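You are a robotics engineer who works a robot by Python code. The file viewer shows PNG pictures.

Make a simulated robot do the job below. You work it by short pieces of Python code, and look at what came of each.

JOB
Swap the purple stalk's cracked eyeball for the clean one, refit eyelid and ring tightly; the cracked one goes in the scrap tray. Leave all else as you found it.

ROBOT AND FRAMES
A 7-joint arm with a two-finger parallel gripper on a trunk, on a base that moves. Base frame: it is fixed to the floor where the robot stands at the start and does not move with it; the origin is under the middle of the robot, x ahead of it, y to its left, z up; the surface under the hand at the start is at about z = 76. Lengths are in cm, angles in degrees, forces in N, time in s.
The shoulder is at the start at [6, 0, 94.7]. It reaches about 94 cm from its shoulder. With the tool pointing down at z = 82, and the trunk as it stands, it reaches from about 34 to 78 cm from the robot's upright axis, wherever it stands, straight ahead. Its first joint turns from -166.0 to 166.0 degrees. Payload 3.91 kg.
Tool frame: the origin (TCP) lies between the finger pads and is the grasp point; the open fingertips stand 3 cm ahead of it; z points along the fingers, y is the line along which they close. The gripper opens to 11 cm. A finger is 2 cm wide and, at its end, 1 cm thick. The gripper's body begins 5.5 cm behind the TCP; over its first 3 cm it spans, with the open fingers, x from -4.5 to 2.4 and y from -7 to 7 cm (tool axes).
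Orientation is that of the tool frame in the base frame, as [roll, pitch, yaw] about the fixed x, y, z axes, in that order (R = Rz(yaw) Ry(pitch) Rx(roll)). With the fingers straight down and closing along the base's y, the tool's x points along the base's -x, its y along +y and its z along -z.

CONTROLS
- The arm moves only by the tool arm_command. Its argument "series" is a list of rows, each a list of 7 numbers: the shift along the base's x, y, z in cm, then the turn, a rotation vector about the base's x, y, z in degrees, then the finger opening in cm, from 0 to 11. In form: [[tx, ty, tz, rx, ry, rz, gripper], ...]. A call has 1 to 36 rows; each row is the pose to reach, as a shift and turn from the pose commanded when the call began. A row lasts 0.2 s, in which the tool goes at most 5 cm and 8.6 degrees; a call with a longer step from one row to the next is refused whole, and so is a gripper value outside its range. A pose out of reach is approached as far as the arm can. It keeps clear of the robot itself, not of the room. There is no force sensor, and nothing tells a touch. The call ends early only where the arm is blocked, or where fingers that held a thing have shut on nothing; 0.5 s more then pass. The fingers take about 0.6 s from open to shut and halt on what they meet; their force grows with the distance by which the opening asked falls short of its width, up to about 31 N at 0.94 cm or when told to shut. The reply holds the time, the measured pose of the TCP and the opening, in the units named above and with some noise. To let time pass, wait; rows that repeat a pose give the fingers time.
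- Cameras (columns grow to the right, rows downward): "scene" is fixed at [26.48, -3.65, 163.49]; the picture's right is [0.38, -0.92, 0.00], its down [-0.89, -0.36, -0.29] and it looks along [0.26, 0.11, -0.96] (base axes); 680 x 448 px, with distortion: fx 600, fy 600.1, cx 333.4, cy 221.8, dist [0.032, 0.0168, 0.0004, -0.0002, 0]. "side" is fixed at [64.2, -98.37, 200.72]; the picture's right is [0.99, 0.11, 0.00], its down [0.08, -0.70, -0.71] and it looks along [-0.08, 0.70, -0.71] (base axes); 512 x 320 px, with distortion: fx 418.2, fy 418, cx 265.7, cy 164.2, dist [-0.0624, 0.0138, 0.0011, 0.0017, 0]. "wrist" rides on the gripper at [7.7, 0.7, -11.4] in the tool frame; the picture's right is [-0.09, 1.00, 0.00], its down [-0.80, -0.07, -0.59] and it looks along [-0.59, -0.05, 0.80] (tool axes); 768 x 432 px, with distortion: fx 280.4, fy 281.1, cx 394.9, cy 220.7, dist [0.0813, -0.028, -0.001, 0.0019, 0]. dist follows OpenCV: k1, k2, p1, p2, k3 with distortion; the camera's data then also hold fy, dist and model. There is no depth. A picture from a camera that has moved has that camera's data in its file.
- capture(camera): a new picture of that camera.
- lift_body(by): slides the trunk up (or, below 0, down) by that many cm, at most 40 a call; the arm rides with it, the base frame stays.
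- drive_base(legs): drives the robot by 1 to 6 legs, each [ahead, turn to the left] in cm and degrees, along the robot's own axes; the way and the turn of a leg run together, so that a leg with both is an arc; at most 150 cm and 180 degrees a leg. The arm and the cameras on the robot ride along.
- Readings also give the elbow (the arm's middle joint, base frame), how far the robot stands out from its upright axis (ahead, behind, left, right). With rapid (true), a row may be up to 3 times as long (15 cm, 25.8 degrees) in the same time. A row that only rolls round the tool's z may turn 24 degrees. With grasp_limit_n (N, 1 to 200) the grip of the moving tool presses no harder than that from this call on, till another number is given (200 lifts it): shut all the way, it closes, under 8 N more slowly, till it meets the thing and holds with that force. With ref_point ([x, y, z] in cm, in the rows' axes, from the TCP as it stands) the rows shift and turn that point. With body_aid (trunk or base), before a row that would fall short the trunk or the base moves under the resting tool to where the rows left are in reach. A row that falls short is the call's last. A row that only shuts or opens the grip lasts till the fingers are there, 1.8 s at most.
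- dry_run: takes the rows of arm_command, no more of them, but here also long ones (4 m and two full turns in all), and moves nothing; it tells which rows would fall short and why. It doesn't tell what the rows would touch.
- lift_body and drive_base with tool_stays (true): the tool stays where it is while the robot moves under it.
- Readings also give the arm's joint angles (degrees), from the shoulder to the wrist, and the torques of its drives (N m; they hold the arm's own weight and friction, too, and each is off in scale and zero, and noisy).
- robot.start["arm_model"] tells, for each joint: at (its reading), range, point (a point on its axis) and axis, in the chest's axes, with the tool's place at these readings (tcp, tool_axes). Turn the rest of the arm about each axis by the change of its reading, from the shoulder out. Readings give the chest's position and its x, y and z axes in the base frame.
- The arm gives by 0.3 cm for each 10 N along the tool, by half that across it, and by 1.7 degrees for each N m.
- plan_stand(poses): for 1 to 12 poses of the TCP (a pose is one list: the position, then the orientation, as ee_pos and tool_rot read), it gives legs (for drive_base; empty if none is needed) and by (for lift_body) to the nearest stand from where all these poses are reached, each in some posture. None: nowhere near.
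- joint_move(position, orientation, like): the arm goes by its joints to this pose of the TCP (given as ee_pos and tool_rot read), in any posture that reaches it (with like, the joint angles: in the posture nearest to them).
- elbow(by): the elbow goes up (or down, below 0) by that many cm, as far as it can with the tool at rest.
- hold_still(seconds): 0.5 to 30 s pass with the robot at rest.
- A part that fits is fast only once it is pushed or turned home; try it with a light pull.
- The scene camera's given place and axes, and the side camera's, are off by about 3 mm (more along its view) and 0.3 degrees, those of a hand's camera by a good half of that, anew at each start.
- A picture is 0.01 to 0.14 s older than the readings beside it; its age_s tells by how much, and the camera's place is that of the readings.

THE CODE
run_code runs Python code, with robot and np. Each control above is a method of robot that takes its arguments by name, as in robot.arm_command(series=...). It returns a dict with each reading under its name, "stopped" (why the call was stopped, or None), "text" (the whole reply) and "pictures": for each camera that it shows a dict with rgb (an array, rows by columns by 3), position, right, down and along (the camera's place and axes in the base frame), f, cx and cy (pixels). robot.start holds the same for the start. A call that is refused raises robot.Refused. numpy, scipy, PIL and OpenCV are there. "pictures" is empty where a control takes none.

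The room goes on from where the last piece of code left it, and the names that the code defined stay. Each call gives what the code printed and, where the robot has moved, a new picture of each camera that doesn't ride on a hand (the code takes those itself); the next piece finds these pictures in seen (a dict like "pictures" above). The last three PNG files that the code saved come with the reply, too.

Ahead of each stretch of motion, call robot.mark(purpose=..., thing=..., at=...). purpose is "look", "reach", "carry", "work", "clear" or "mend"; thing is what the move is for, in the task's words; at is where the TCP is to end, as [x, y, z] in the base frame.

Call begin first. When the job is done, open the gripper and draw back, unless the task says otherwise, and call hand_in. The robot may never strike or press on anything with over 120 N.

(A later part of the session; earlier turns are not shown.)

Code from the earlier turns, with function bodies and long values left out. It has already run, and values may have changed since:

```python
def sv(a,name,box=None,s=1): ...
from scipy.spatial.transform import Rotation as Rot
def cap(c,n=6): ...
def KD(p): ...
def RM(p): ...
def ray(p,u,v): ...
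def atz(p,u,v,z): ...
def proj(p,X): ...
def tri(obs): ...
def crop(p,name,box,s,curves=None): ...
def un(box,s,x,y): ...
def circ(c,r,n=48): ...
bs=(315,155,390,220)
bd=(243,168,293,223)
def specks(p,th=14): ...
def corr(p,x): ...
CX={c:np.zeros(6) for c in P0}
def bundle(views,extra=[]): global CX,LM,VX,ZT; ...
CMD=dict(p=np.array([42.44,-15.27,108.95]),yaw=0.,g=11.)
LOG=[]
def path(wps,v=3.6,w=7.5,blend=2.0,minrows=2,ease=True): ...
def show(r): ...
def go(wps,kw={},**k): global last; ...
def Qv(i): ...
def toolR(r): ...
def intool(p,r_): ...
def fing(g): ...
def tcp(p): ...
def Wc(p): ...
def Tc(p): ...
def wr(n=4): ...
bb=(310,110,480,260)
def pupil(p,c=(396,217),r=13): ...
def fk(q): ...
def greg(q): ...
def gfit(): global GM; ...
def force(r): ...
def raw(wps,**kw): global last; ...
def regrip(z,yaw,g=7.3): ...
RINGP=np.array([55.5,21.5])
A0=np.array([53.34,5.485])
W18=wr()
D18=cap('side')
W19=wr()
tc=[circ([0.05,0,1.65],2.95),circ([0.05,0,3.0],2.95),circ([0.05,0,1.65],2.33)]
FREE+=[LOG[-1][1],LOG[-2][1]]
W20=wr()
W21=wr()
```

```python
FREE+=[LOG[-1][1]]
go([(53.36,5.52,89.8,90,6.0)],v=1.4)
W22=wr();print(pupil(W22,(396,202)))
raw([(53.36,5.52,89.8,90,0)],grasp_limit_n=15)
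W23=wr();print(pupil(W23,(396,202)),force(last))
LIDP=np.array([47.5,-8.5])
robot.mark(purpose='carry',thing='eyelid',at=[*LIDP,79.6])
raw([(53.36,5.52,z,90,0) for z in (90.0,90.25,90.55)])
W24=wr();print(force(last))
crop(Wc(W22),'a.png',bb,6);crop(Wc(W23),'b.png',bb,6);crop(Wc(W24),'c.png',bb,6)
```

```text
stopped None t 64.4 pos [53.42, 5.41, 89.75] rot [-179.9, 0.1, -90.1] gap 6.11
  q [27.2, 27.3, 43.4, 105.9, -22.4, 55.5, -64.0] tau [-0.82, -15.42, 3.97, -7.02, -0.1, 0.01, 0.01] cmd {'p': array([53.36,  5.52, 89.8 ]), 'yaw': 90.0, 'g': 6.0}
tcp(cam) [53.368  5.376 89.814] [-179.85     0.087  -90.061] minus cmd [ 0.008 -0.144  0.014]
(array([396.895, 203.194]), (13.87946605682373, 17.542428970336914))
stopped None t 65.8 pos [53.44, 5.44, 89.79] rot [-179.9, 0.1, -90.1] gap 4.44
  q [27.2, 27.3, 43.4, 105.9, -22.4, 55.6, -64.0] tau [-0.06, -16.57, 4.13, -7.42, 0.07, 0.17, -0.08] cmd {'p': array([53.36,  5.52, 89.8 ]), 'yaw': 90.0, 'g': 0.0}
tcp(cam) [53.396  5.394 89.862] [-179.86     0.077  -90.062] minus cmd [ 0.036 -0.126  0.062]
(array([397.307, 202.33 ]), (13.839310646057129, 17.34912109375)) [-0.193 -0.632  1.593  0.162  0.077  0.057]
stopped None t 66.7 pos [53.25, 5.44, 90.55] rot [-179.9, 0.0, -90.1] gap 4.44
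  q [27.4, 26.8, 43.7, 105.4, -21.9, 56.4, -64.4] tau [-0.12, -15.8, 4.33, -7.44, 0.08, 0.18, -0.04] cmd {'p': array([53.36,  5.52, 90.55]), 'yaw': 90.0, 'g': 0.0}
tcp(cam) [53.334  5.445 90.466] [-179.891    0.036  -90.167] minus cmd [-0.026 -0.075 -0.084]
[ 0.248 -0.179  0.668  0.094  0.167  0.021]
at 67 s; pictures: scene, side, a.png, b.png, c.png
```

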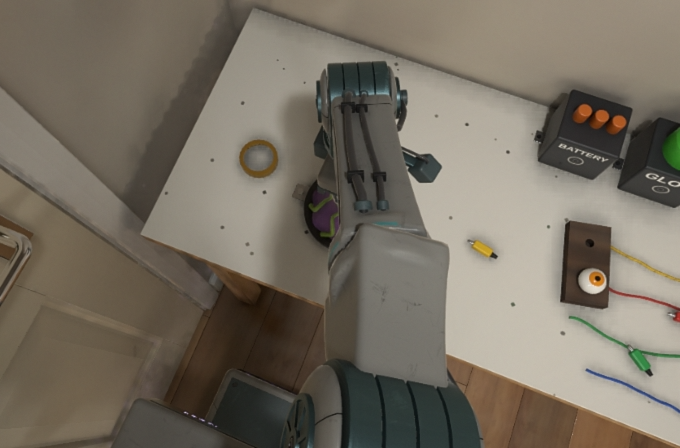

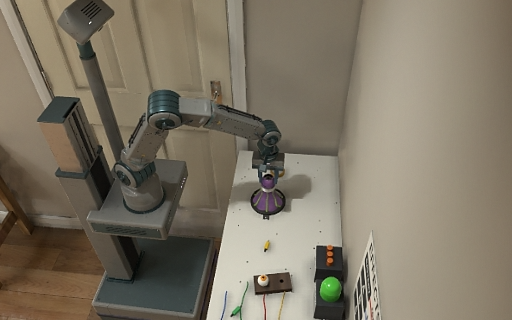

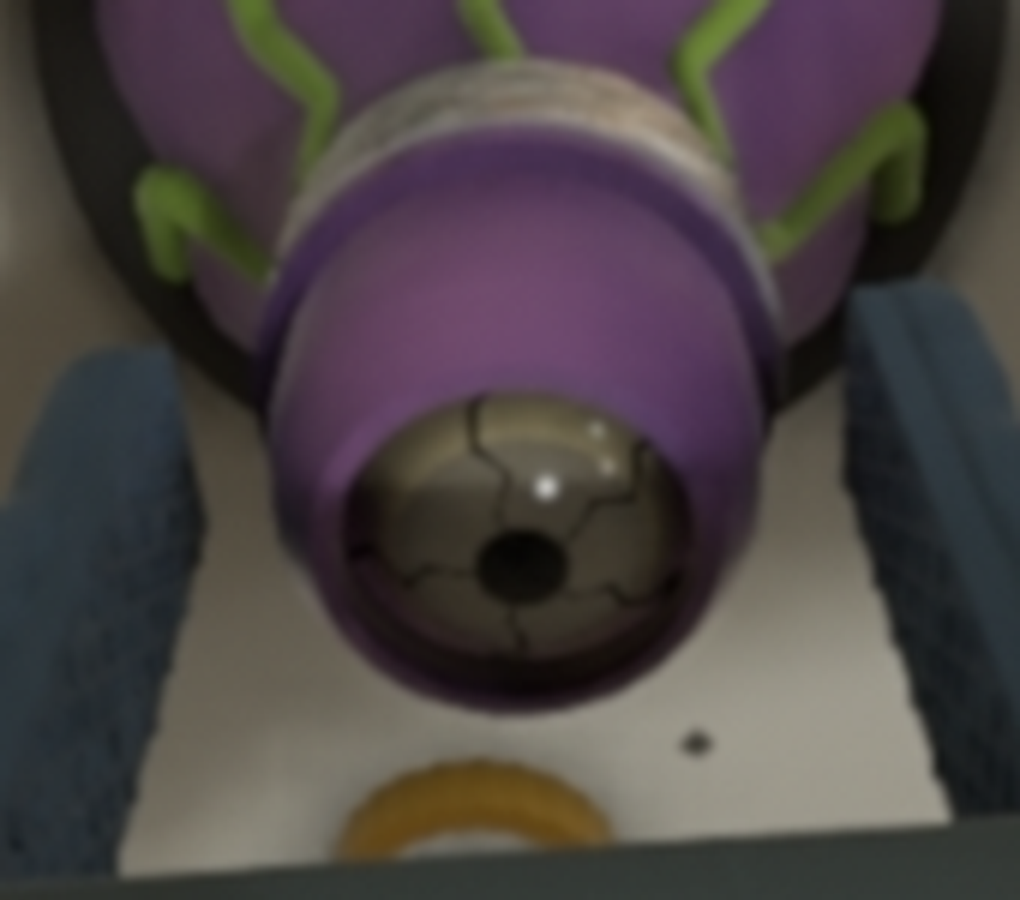

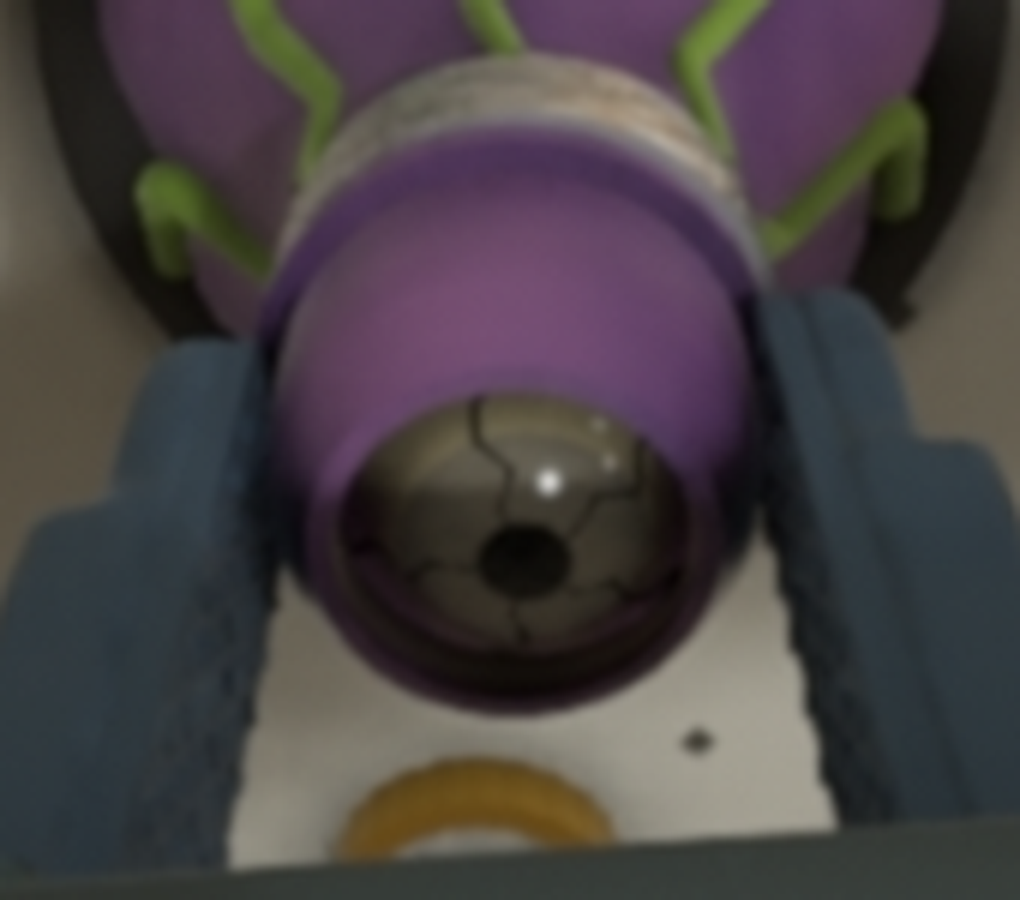

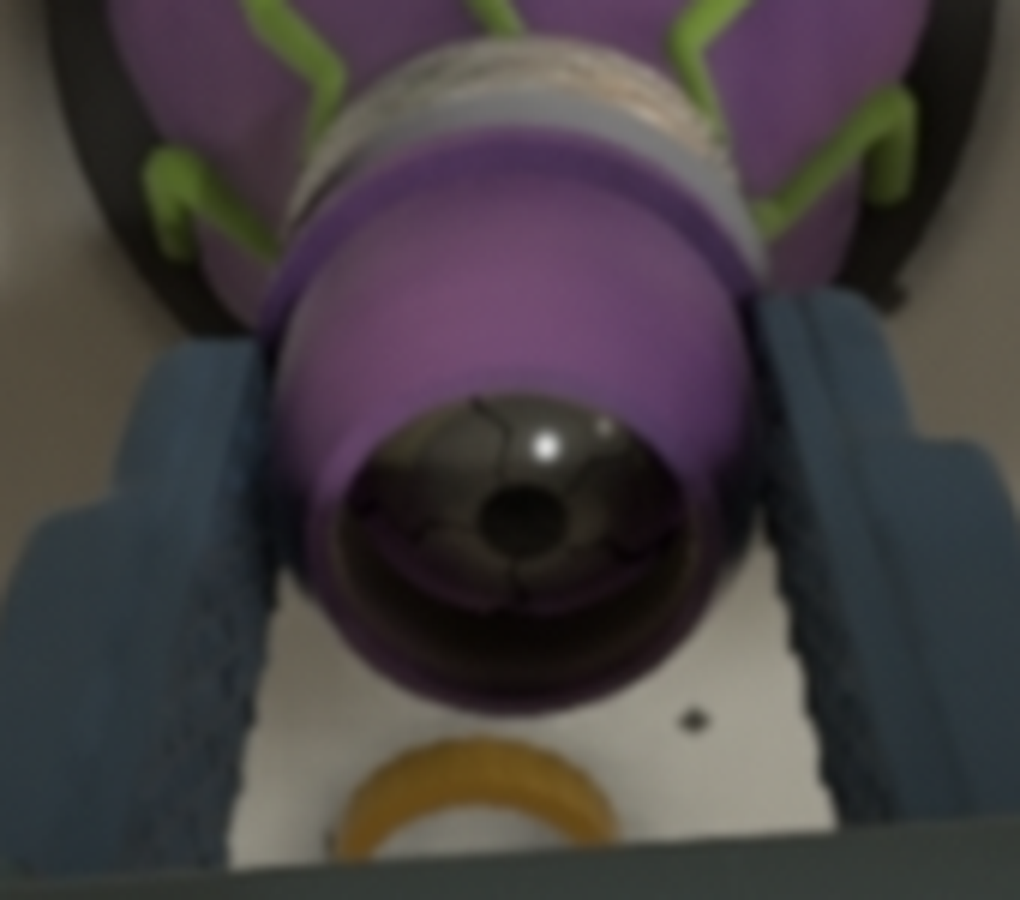

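```python
def seg(p0,wps,**k):
    old=dict(CMD);CMD.update(p=np.array(p0[:3],float),yaw=p0[3],g=p0[4])
    rows,e=path(wps,**k);CMD.update(old)
    return [(p0[0]+r[0],p0[1]+r[1],p0[2]+r[2],p0[3]+r[5],r[6]) for r in rows]
w=[(53.37,5.52,z,90,0) for z in (90.9,91.4,92.1,93.0,94.2)]
w+=seg(w[-1],[(53.3,5.3,95.6,90,0),(48.5,-5.5,94.5,90,0),(*LIDP,88,90,0),(*LIDP,81.0,90,0)],v=3.4,blend=1.2)
w+=[(*LIDP,z,90,0) for z in (80.3,79.9,79.68)]
raw(w)
W25=wr();print(force(last))
sv(W25['rgb'],'a.png',None,2)
```

```text
stopped None t 70.6 pos [47.47, -8.56, 79.61] rot [-179.9, 0.1, -90.1] gap 4.44
  q [40.5, 29.8, 34.7, 120.9, -27.9, 37.1, -76.6] tau [-0.08, -15.84, 3.72, -5.09, -0.03, 0.03, -0.04] cmd {'p': array([47.5 , -8.5 , 79.68]), 'yaw': 90.0, 'g': 0.0}
tcp(cam) [47.563 -8.447 79.752] [-179.828    0.073  -90.136] minus cmd [0.063 0.053 0.072]
[-0.118 -0.187 -0.606  0.046 -0.053  0.023]
at 71 s; pictures: scene, side, a.png
```

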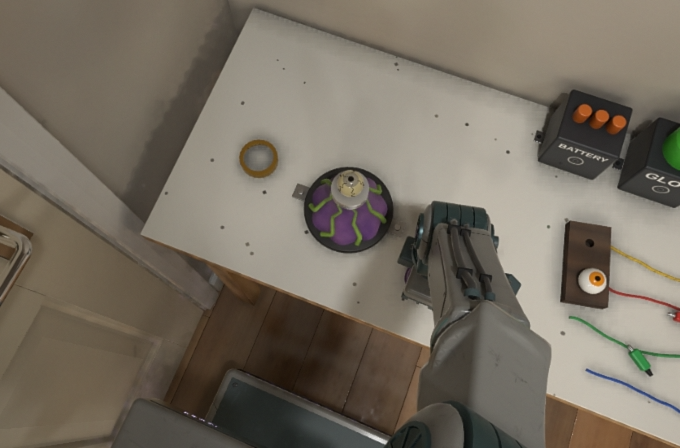

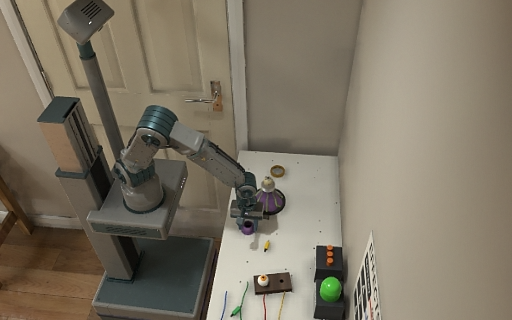

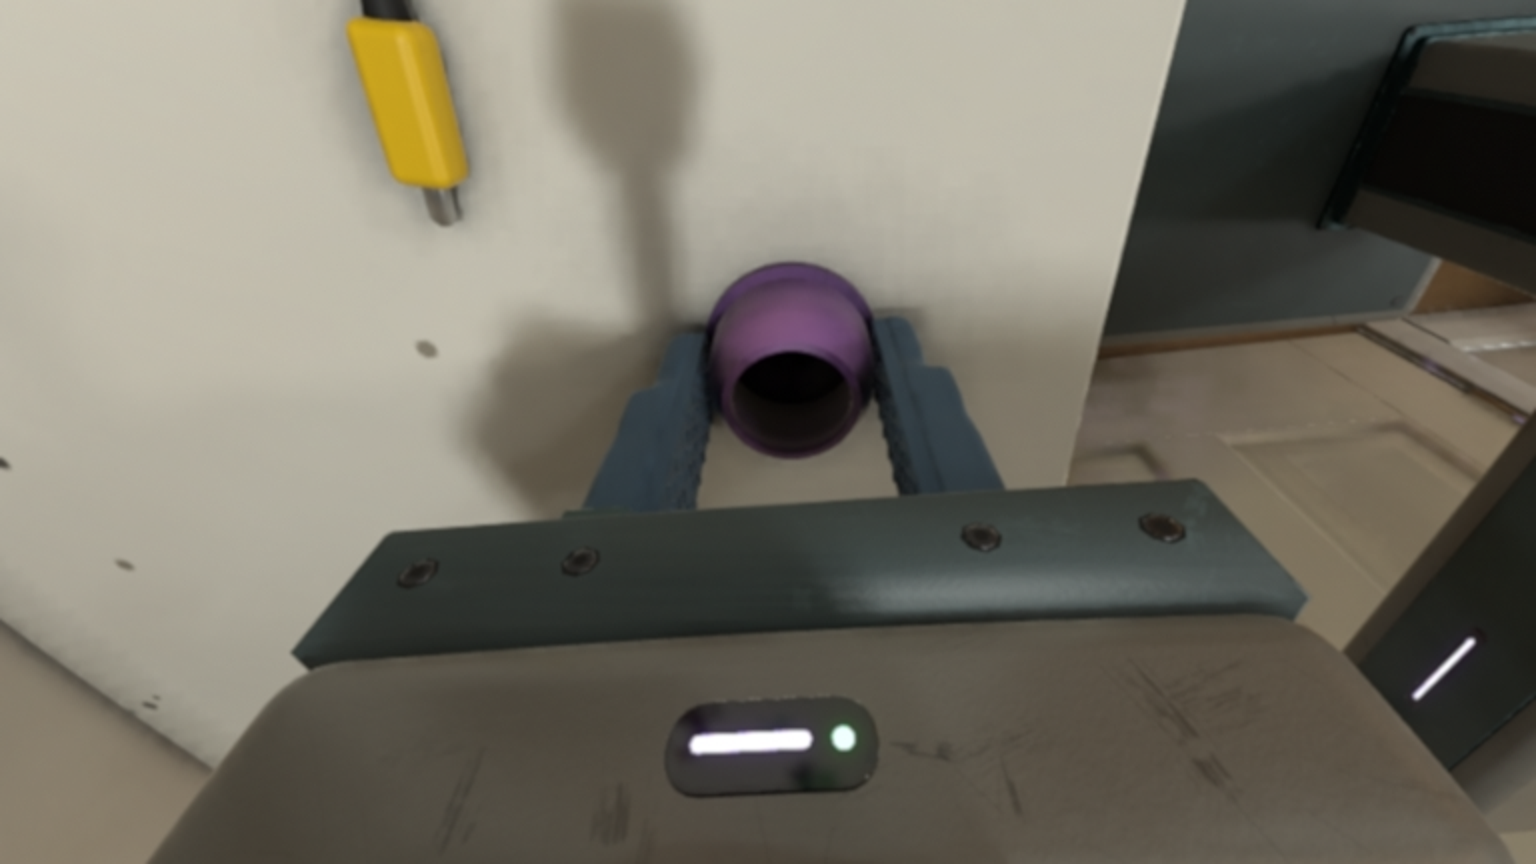

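```python
FREE+=[LOG[-1][1]]
raw([(*LIDP,79.45,90,0)]);print(force(last))
S26=cap('scene',8);D26=cap('side',8)
cvs=[circ([*A0,86.3],2.62),circ([*A0,85.0],2.62),circ([*A0,87.7],1.68)]
crop(corr(S26,CX['scene']),'a.png',bs,14,cvs);crop(corr(D26,CX['side']),'b.png',bd,18,cvs)
```

```text
stopped None t 71.0 pos [47.46, -8.56, 79.61] rot [-179.9, 0.1, -90.1] gap 4.44
  q [40.5, 29.9, 34.7, 120.8, -27.9, 37.1, -76.5] tau [-0.98, -13.27, 2.62, -4.44, -0.12, -0.03, 0.0] cmd {'p': array([47.5 , -8.5 , 79.45]), 'yaw': 90.0, 'g': 0.0}
[ 1.914  0.049 -8.009 -0.178  0.236 -0.016]
at 71 s; pictures: scene, side, a.png, b.png
```

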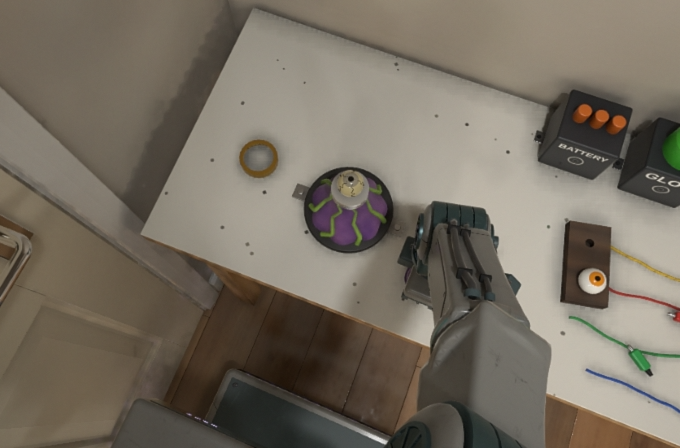

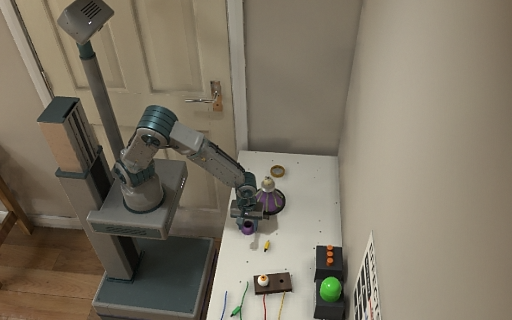

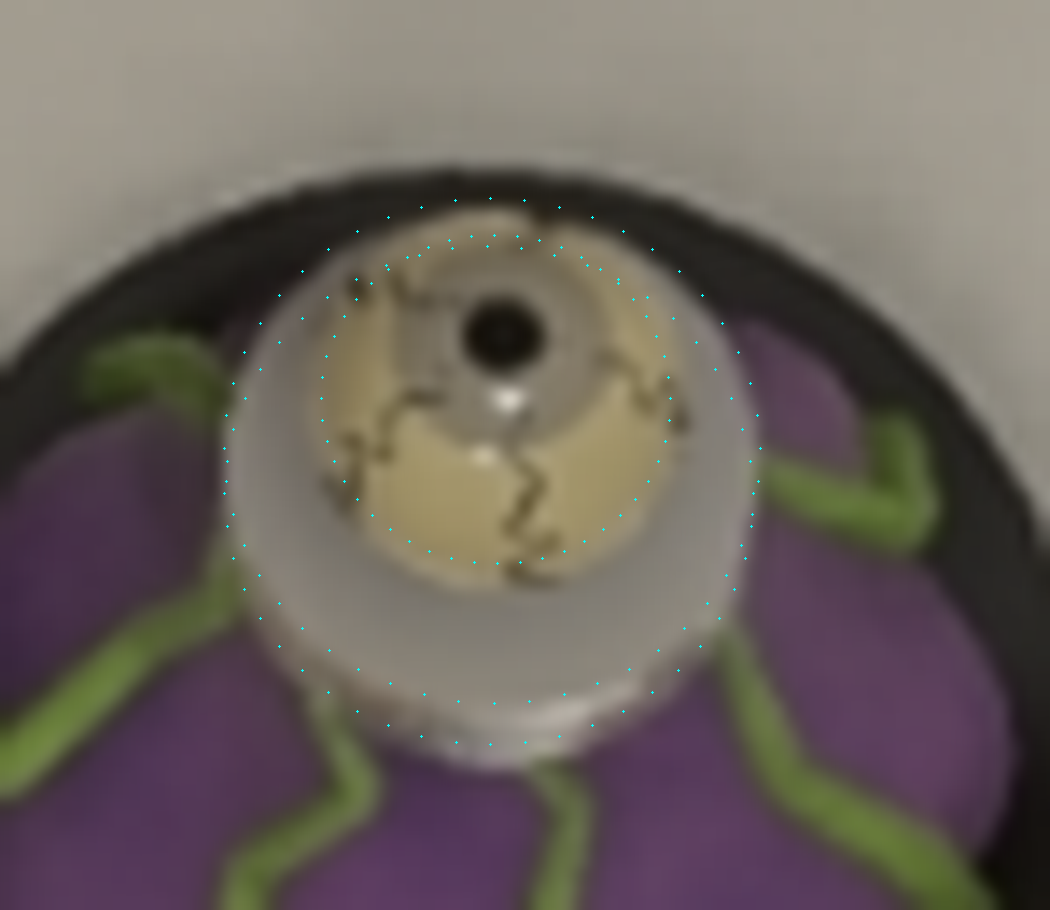

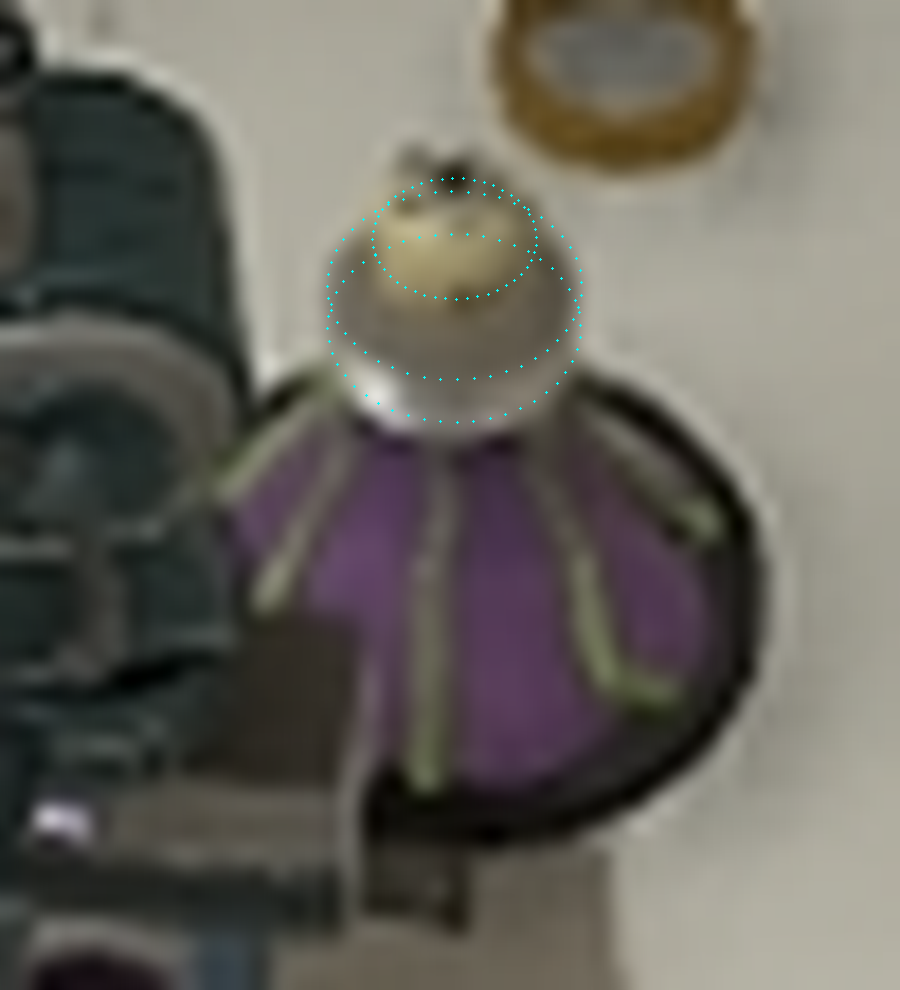

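```python
gfit()
robot.mark(purpose='clear',thing='eyelid',at=[*LIDP,79.6])
raw([(*LIDP,79.6,90,0),(*LIDP,79.6,90,6.2)])
W27=wr()
robot.mark(purpose='reach',thing='cracked eyeball',at=[53.33,5.52,89.55])
go([(*LIDP,86,90,6.2),(48.3,-5.5,95,70,6.0),(53.33,5.52,95.5,33,5.6),(53.33,5.52,92.6,30,5.6)],v=3.6)
W28=wr();print(force(last))
crop(Wc(W27),'a.png',bb,6)
def sph(p,c,r,n=48):
    c=np.array(c,float);d=c-p['position'];L=np.linalg.norm(d);d/=L
    a=np.cross(d,[0.3,0.5,1]);a/=np.linalg.norm(a);b=np.cross(d,a);t=np.linspace(0,2*np.pi,n,endpoint=False)
    return c-d*r*r/L+r*np.sqrt(1-r*r/L/L)*(np.outer(np.cos(t),a)+np.outer(np.sin(t),b))
crop(Wc(W28),'b.png',(330,90,460,210),8,[circ([*A0,86.25],2.62),sph(Wc(W28),[*A0,87.55],1.8)])
Q2=Qv(2)
for uv in [(188,205),(800,222),(975,565),(420,545)]: print(atz(Q2,*un((50,150),8,*uv),78.8))
```

```text
[ 3.781 -0.17   2.696 -0.506 -0.34   0.245  0.755  0.071 -0.003  0.067 -0.024] res [0.341 0.371 0.209 0.181 0.052 0.044 0.034]
stopped None t 71.7 pos [47.43, -8.44, 79.57] rot [-179.9, 0.1, -90.1] gap 6.25
  q [40.4, 29.9, 34.6, 121.0, -28.0, 36.9, -76.4] tau [-0.6, -15.85, 3.45, -5.31, -0.04, 0.01, 0.0] cmd {'p': array([47.5, -8.5, 79.6]), 'yaw': 90.0, 'g': 6.2}
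tcp(cam) [47.497 -8.496 79.627] [-179.982   -0.027  -90.027] minus cmd [-0.003  0.004  0.027]
stopped None t 74.8 pos [53.2, 5.53, 92.57] rot [-179.7, 0.2, -150.1] gap 5.64
  q [21.2, 22.5, 35.2, 104.2, -15.4, 57.8, -9.9] tau [-0.08, -15.39, 3.07, -7.81, 0.03, 0.12, -0.05] cmd {'p': array([53.33,  5.52, 92.6 ]), 'yaw': 30.0, 'g': 5.6}
tcp(cam) [53.328  5.559 92.755] [-179.602    0.148 -149.835] minus cmd [-0.002  0.039  0.155]
[ 0.79  -0.32  -0.066  0.098  0.199  0.024]
[ 52.186 -67.119  78.8  ]
[ 53.478 -55.689  78.8  ]
[ 61.871 -57.032  78.8  ]
[ 60.335 -68.33   78.8  ]
at 75 s; pictures: scene, side, a.png, b.png
```

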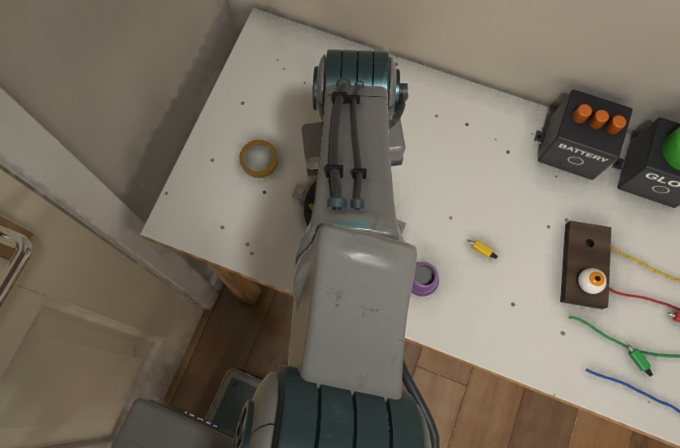

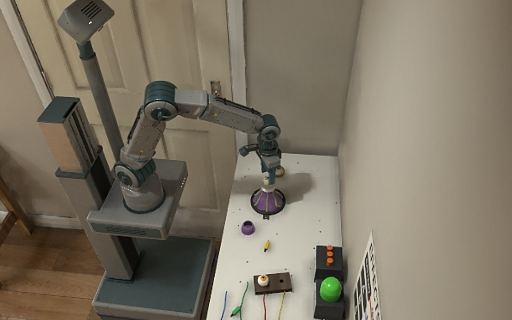

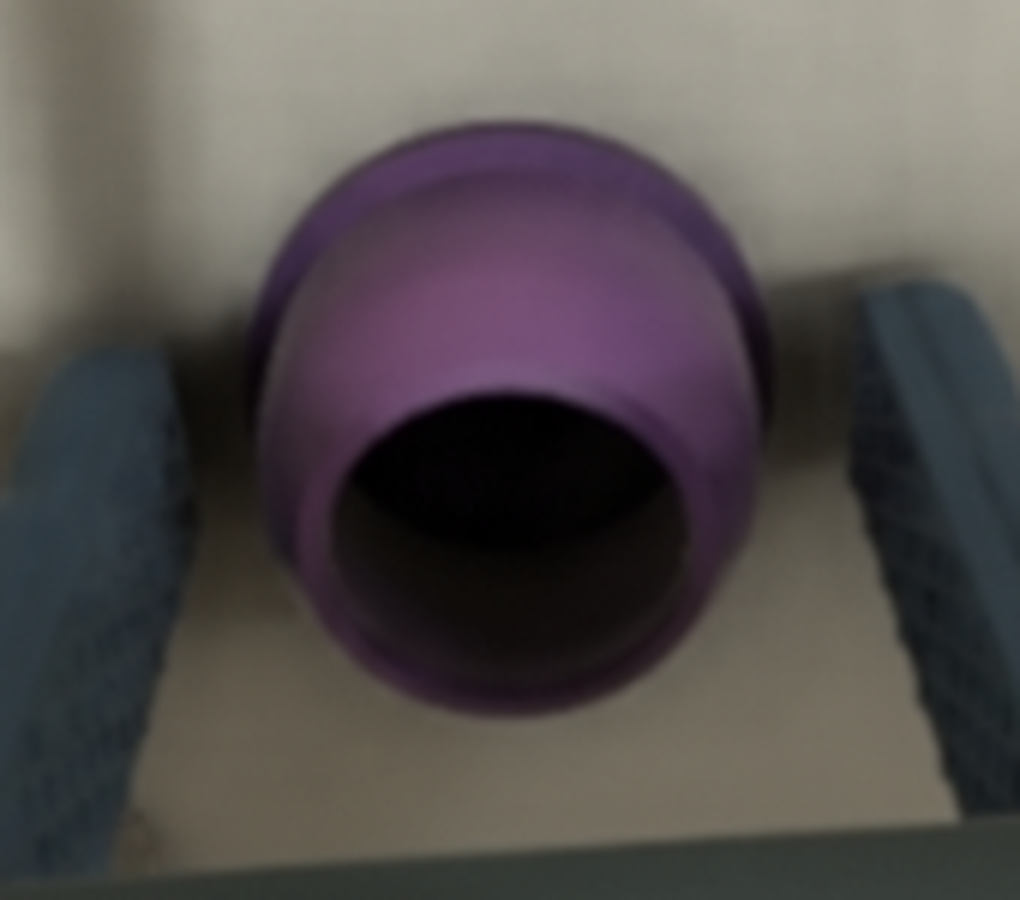

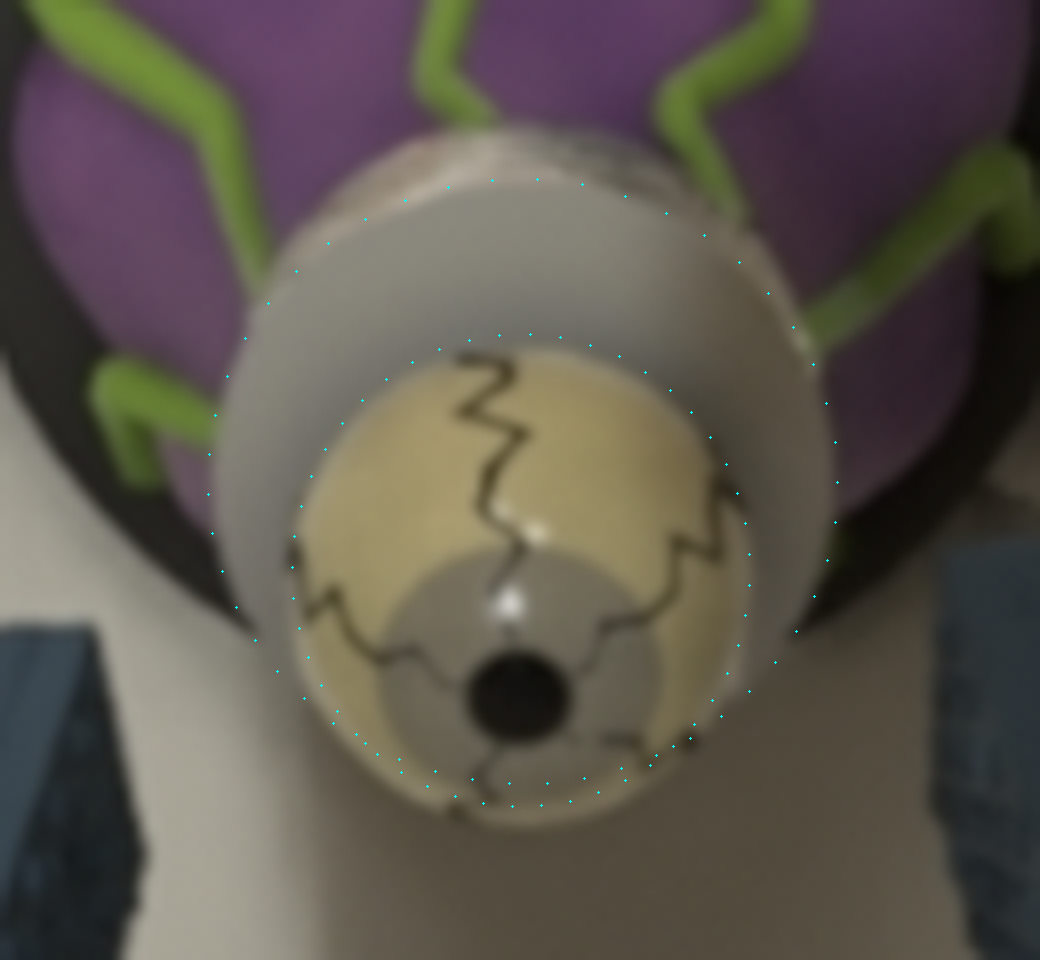

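```python
FREE+=[LOG[-1][1]]
go([(53.35,5.53,89.7,30,5.2)],v=1.4)
W29=wr();print(pupil(W29,(396,203)));FREE+=[LOG[-1][1]];gfit()
raw([(53.35,5.53,89.7,30,0)],grasp_limit_n=20)
W30=wr();print(pupil(W30,(396,203)),force(last))
robot.mark(purpose='work',thing='cracked eyeball',at=[53.35,5.53,93])
raw([(53.35,5.53,z,30,0) for z in (89.85,90.0,90.2)])
W31=wr();print(pupil(W31,(396,203)),force(last))
crop(Wc(W29),'a.png',bb,6);crop(Wc(W30),'b.png',bb,6);crop(Wc(W31),'c.png',bb,6)
```

```text
stopped None t 75.9 pos [53.2, 5.52, 89.73] rot [-179.7, 0.2, -150.1] gap 5.3
  q [20.1, 24.8, 33.9, 106.2, -17.2, 53.8, -8.4] tau [-0.72, -15.76, 2.98, -6.96, -0.08, 0.03, 0.04] cmd {'p': array([53.35,  5.53, 89.7 ]), 'yaw': 30.0, 'g': 5.2}
tcp(cam) [53.388  5.505 89.734] [-179.644    0.141 -149.919] minus cmd [ 0.038 -0.025  0.034]
(array([394.096, 203.768]), (14.380796432495117, 14.909019470214844))
[ 3.741  0.197  2.728 -0.603 -0.348  0.29   0.738  0.051 -0.006  0.068 -0.021] res [0.339 0.401 0.214 0.194 0.053 0.044 0.036]
stopped None t 77.1 pos [53.22, 5.54, 89.68] rot [-179.6, 0.1, -150.0] gap 3.47
  q [20.0, 24.8, 33.9, 106.2, -17.2, 53.8, -8.4] tau [-0.54, -15.91, 3.07, -7.25, -0.03, 0.09, 0.01] cmd {'p': array([53.35,  5.53, 89.7 ]), 'yaw': 30.0, 'g': 0.0}
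tcp(cam) [53.406  5.52  89.681] [-179.631    0.121 -149.925] minus cmd [ 0.056 -0.01  -0.019]
(array([394.689, 203.742]), (14.392780303955078, 16.284103393554688)) [ 0.654  0.203 -0.687 -0.083  0.12  -0.031]
stopped None t 78.1 pos [53.19, 5.49, 90.11] rot [-179.6, 0.0, -150.0] gap 3.47
  q [20.2, 24.4, 34.0, 105.9, -16.9, 54.5, -8.7] tau [-0.73, -16.09, 3.18, -7.65, -0.03, 0.12, -0.01] cmd {'p': array([53.35,  5.53, 90.2 ]), 'yaw': 30.0, 'g': 0.0}
tcp(cam) [53.416  5.49  90.29 ] [-179.54     0.25  -149.901] minus cmd [ 0.066 -0.04   0.09 ]
(array([394.684, 203.765]), (14.386963844299316, 16.293487548828125)) [ 0.831  0.44   0.211 -0.121  0.181 -0.011]
at 78 s; pictures: scene, side, a.png, b.png, c.png
```

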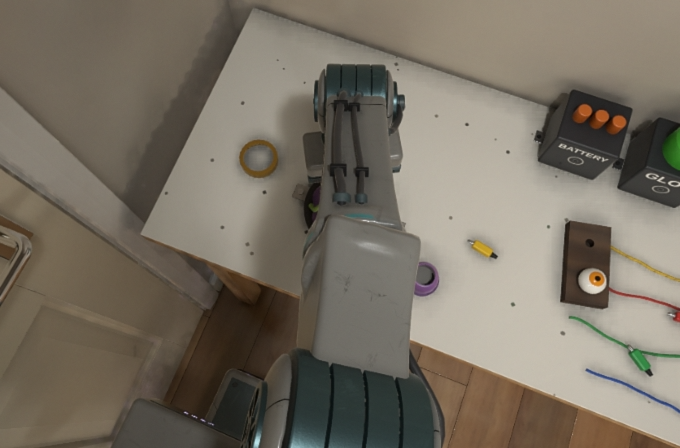

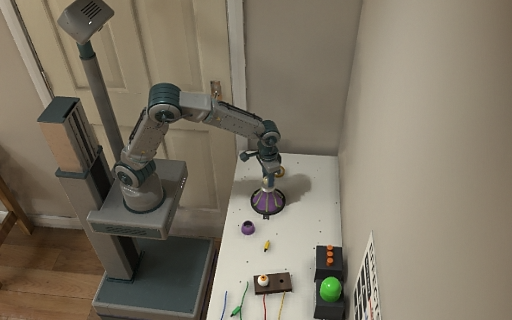

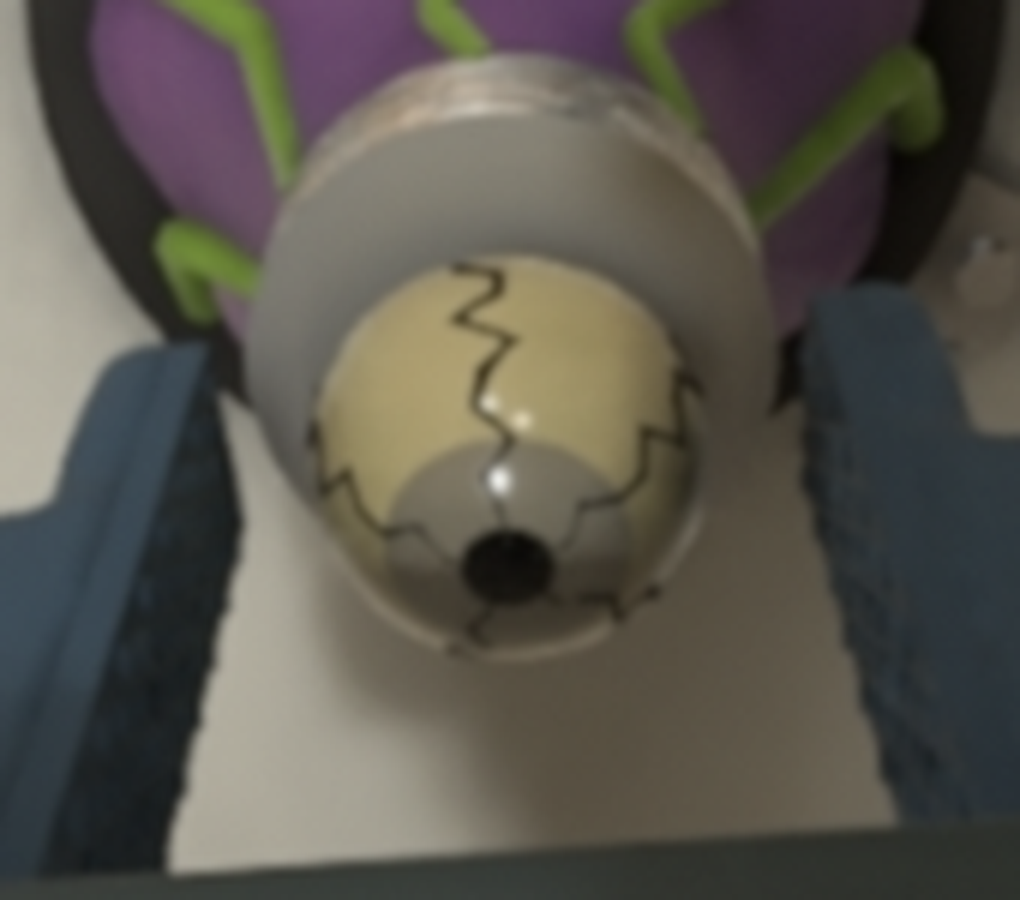

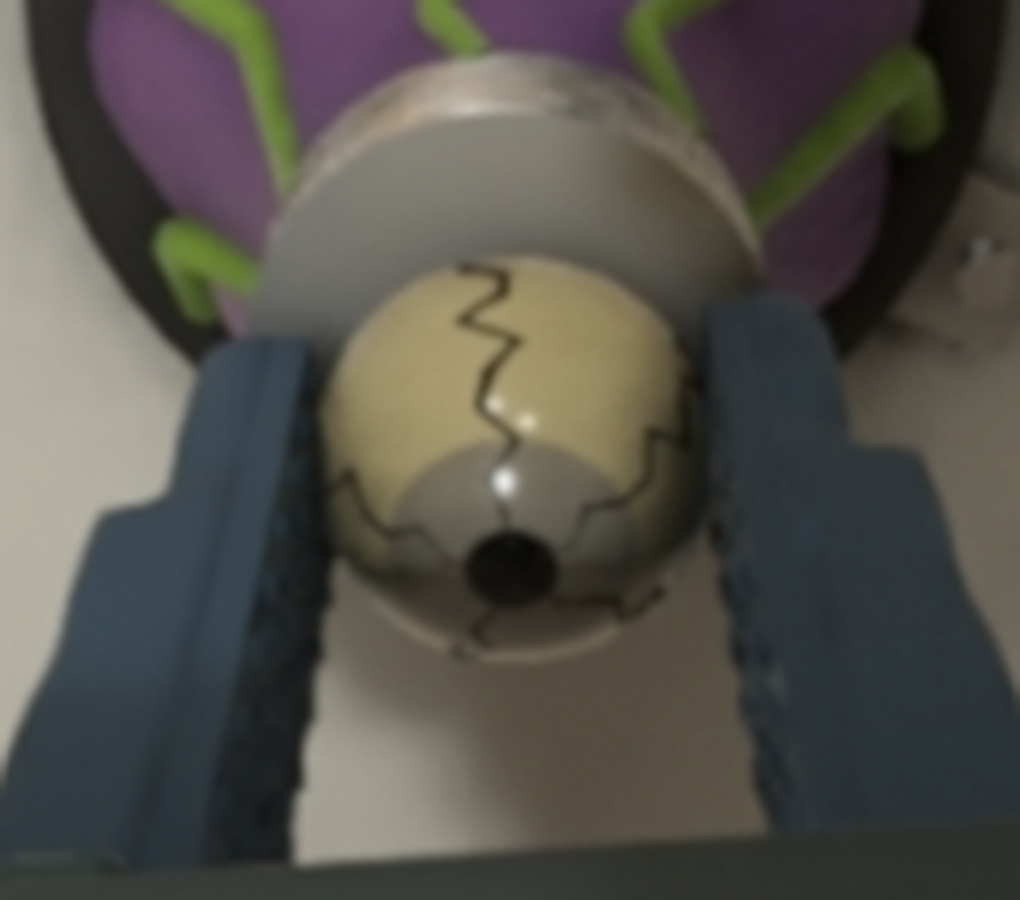

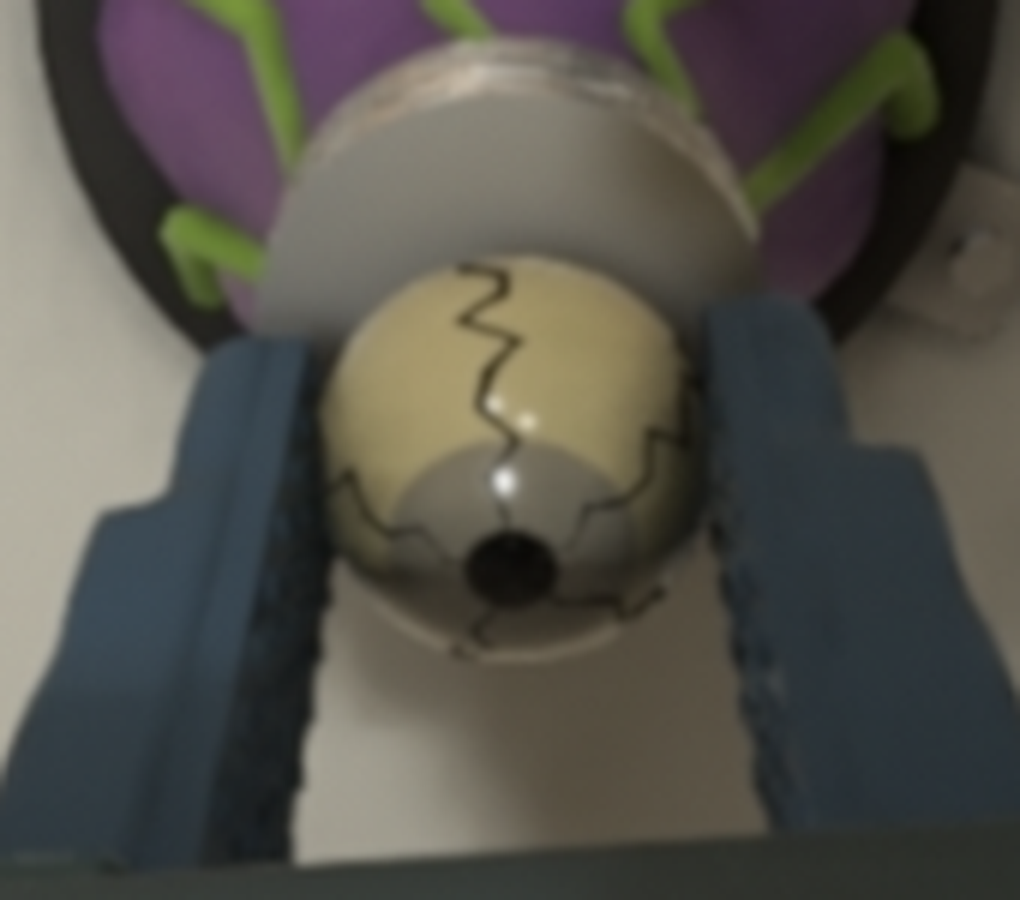

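```python
RAD=np.array([0.635,-0.772,0]);LAX=np.cross([0,0,-1],RAD)
def Rof(yaw,lean): return Rot.from_rotvec(LAX/np.linalg.norm(LAX)*np.radians(lean))*Rot.from_euler('z',yaw,degrees=True)
CMD['lean']=0.
def rows6(W):
    R0=Rof(CMD['yaw'],CMD['lean'])
    return [[*(np.array(w[:3])-CMD['p']).round(4).tolist(),*(Rof(w[3],w[5])*R0.inv()).as_rotvec(degrees=True).round(4).tolist(),round(float(w[4]),3)] for w in W]
def raw6(W,**kw):
    global last
    r=robot.arm_command(series=rows6(W),**kw);last=r;e=np.array(W[-1],float)
    CMD.update(p=e[:3].copy(),yaw=float(e[3]),g=float(e[4]),lean=float(e[5]))
    LOG.append((dict(CMD),{a:b for a,b in r.items() if a!='pictures'}));show(r)
    if r['stopped']: print(r['text'])
    return r
def seg6(p0,wps,v=3.8,w=7.2,blend=2.0,e0=.5,e1=.4):
    W=np.array([p0]+list(wps),float);d=np.diff(W,axis=0)
    T=np.maximum(np.maximum(np.linalg.norm(d[:,:3],axis=1)/v,np.hypot(d[:,3],d[:,5])/w),1e-3);t=np.r_[0,np.cumsum(T)]
    s=np.linspace(0,t[-1],801);D=np.stack([np.interp(s,t,W[:,k]) for k in range(6)],1)
    k=int(min(200,blend/v/(s[1]-s[0])))
    if k>0:
        Dp=np.r_[2*D[0]-D[k:0:-1],D,2*D[-1]-D[-2:-k-2:-1]]
        D=np.stack([np.convolve(Dp[:,j],np.ones(2*k+1)/(2*k+1),'valid') for j in range(6)],1)
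    n=max(2,int(np.ceil(t[-1]+2-e0-e1)));wt=np.ones(n);wt[0]=e0;wt[-1]=e1
    u=np.cumsum(wt)/wt.sum()*t[-1];R=np.stack([np.interp(u,s,D[:,k]) for k in range(6)],1);R[-1]=W[-1];R[:,4]=np.clip(R[:,4],0,11)
    return [tuple(r) for r in R]
print(Rof(-50,30).apply([0,0,-1]))
for lean in (0,20,30):
    zt=Rof(-50,lean).apply([0,0,-1]);pt=np.array([57,-61.5,79.7])-1.9*zt
    print(lean,pt,robot.dry_run(series=rows6([(53.35,5.53,96,30,0,0),(54,-28,95,-10,0,lean*.4),(*pt[:2],pt[2]+7,-50,0,lean),(*pt,-50,0,lean)]))['text'])
```

```text
[ 0.318 -0.386 -0.866]
0 [ 57.  -61.5  81.6] would fall short: row 3, 4 (row 3: the arm is stretched; short by 10.4 cm and 12.0 degrees; no clear posture reaches the last pose from here; it does with the base 30.0 cm ahead and 0.0 to the left; with body_aid the robot looks for a place from which the rows are in reach)
20 [ 56.587 -60.998  81.485] every row is in reach
30 [ 56.397 -60.766  81.345] every row is in reach
at 78 s; pictures: scene, side
```

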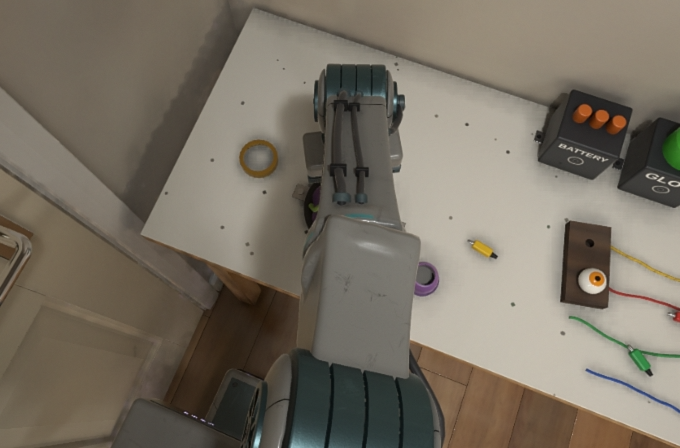

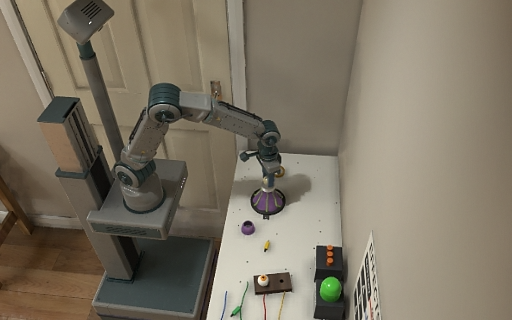

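```python
robot.mark(purpose='carry',thing='cracked eyeball',at=[56.4,-60.8,81.4])
raw([(53.36,5.52,z,30,0) for z in (90.5,90.95,91.5,92.2,93.2,94.4,95.2)])
W32=wr();print(force(last));D32=cap('side',8)
crop(Wc(W32),'a.png',(310,90,480,240),6)
cz=95.25-1.95
crop(corr(D32,CX['side']),'b.png',(248,158,288,198),24,[np.array([[53.35,5.5,cz-k] for k in (0,1.75,2.5,3,3.5,4)])])
```

```text
stopped None t 79.9 pos [53.49, 5.54, 95.19] rot [-179.7, 0.1, -150.0] gap 3.47
  q [21.3, 20.9, 35.1, 101.5, -13.8, 61.6, -11.4] tau [-0.6, -15.16, 2.82, -7.75, -0.05, 0.04, 0.03] cmd {'p': array([53.36,  5.52, 95.2 ]), 'yaw': 30.0, 'g': 0.0, 'lean': 0.0}
tcp(cam) [53.479  5.369 95.277] [-179.697    0.096 -150.01 ] minus cmd [ 0.119 -0.151  0.077]
[ 0.525  0.319 -0.757 -0.112  0.055 -0.05 ]
at 80 s; pictures: scene, side, a.png, b.png
```

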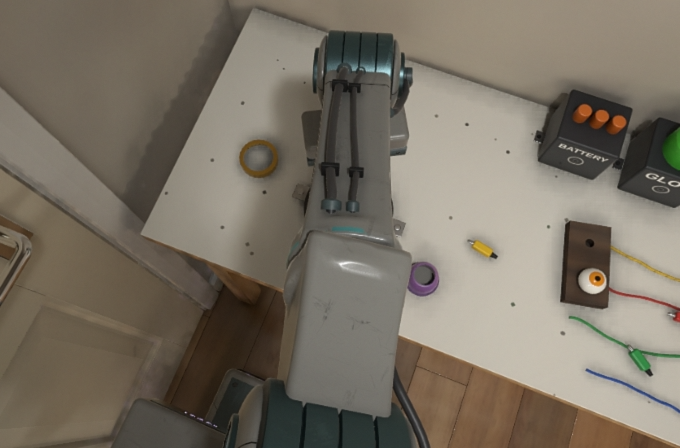

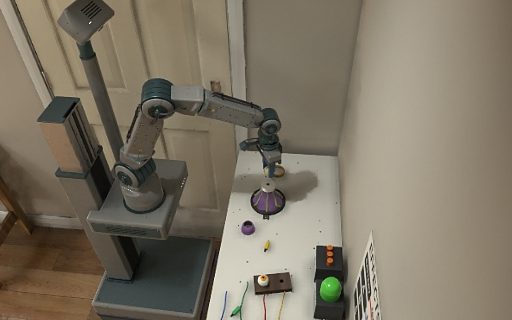

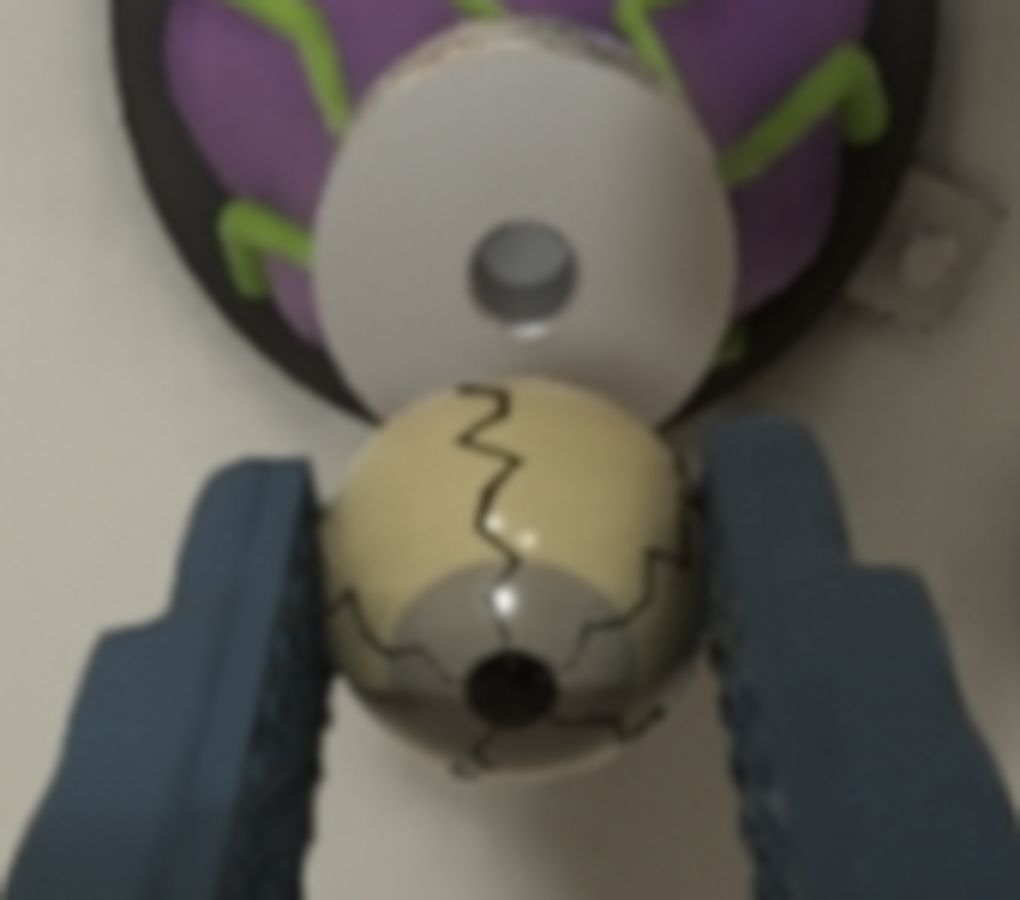

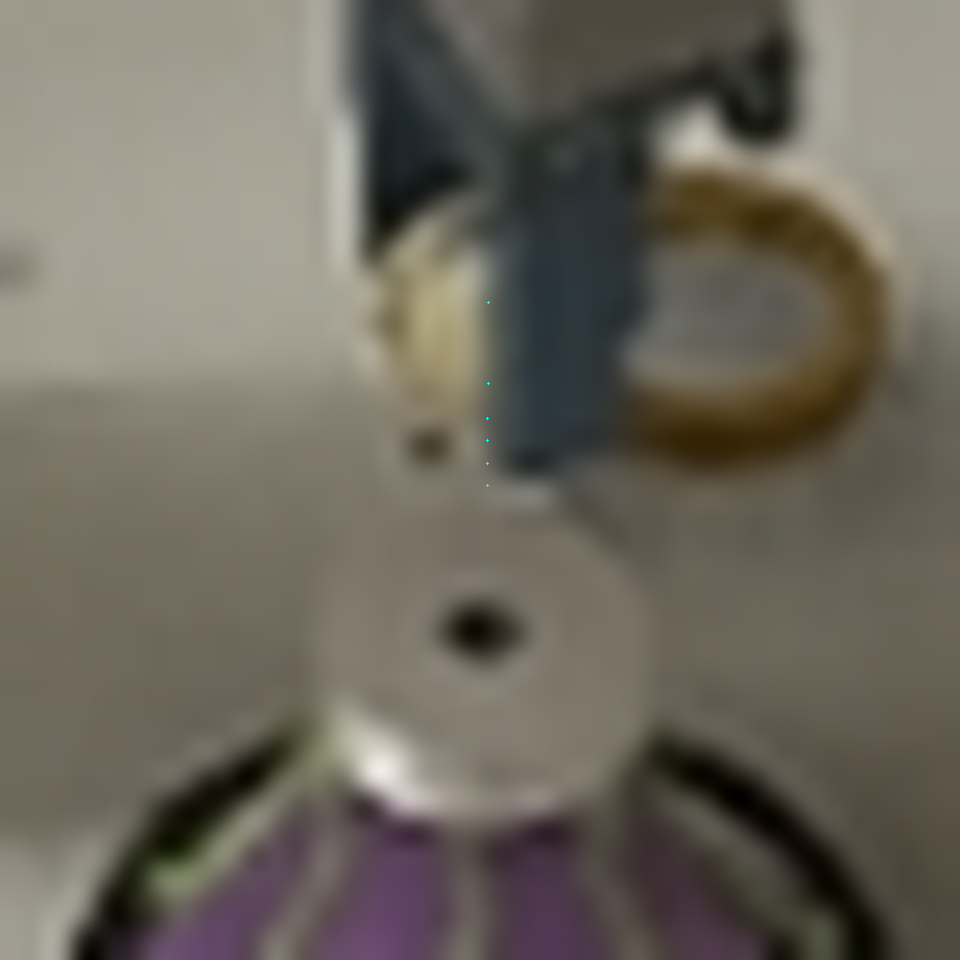

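```python
def cur(): return (*CMD['p'],CMD['yaw'],CMD['g'],CMD['lean'])
raw6(seg6(cur(),[(53.5,-3,95.8,20,0,2),(55,-45,93,-35,0,24),(56.2,-60.3,86.5,-50,0,30)]))
W33=wr();print(force(last));FREE+=[LOG[-1][1]];gfit()
sv(W33['rgb'],'a.png',None,2)
S33=cap('scene',8);crop(S33,'b.png',bs,14)
```

```text
stopped None t 84.4 pos [56.06, -60.25, 86.29] rot [-179.6, 29.9, 130.3] gap 3.47
  q [53.8, 57.2, 8.3, 52.6, -10.2, 40.8, 4.6] tau [-0.57, -28.99, 1.77, -8.81, -0.1, -0.46, 0.0] cmd {'p': array([ 56.2, -60.3,  86.5]), 'yaw': -50.0, 'g': 0.0, 'lean': 30.0}
tcp(cam) [ 56.184 -60.406  86.309] [-179.637   29.893  130.28 ] minus cmd [-0.016 -0.106 -0.191]
[ 1.019 -0.734  0.766 -0.193 -0.006 -0.085]
[ 4.357  2.166  3.332 -2.198 -0.362  0.458  0.718  0.071 -0.012  0.035 -0.02 ] res [0.331 0.406 0.216 0.207 0.056 0.14  0.035]
at 84 s; pictures: scene, side, a.png, b.png
```

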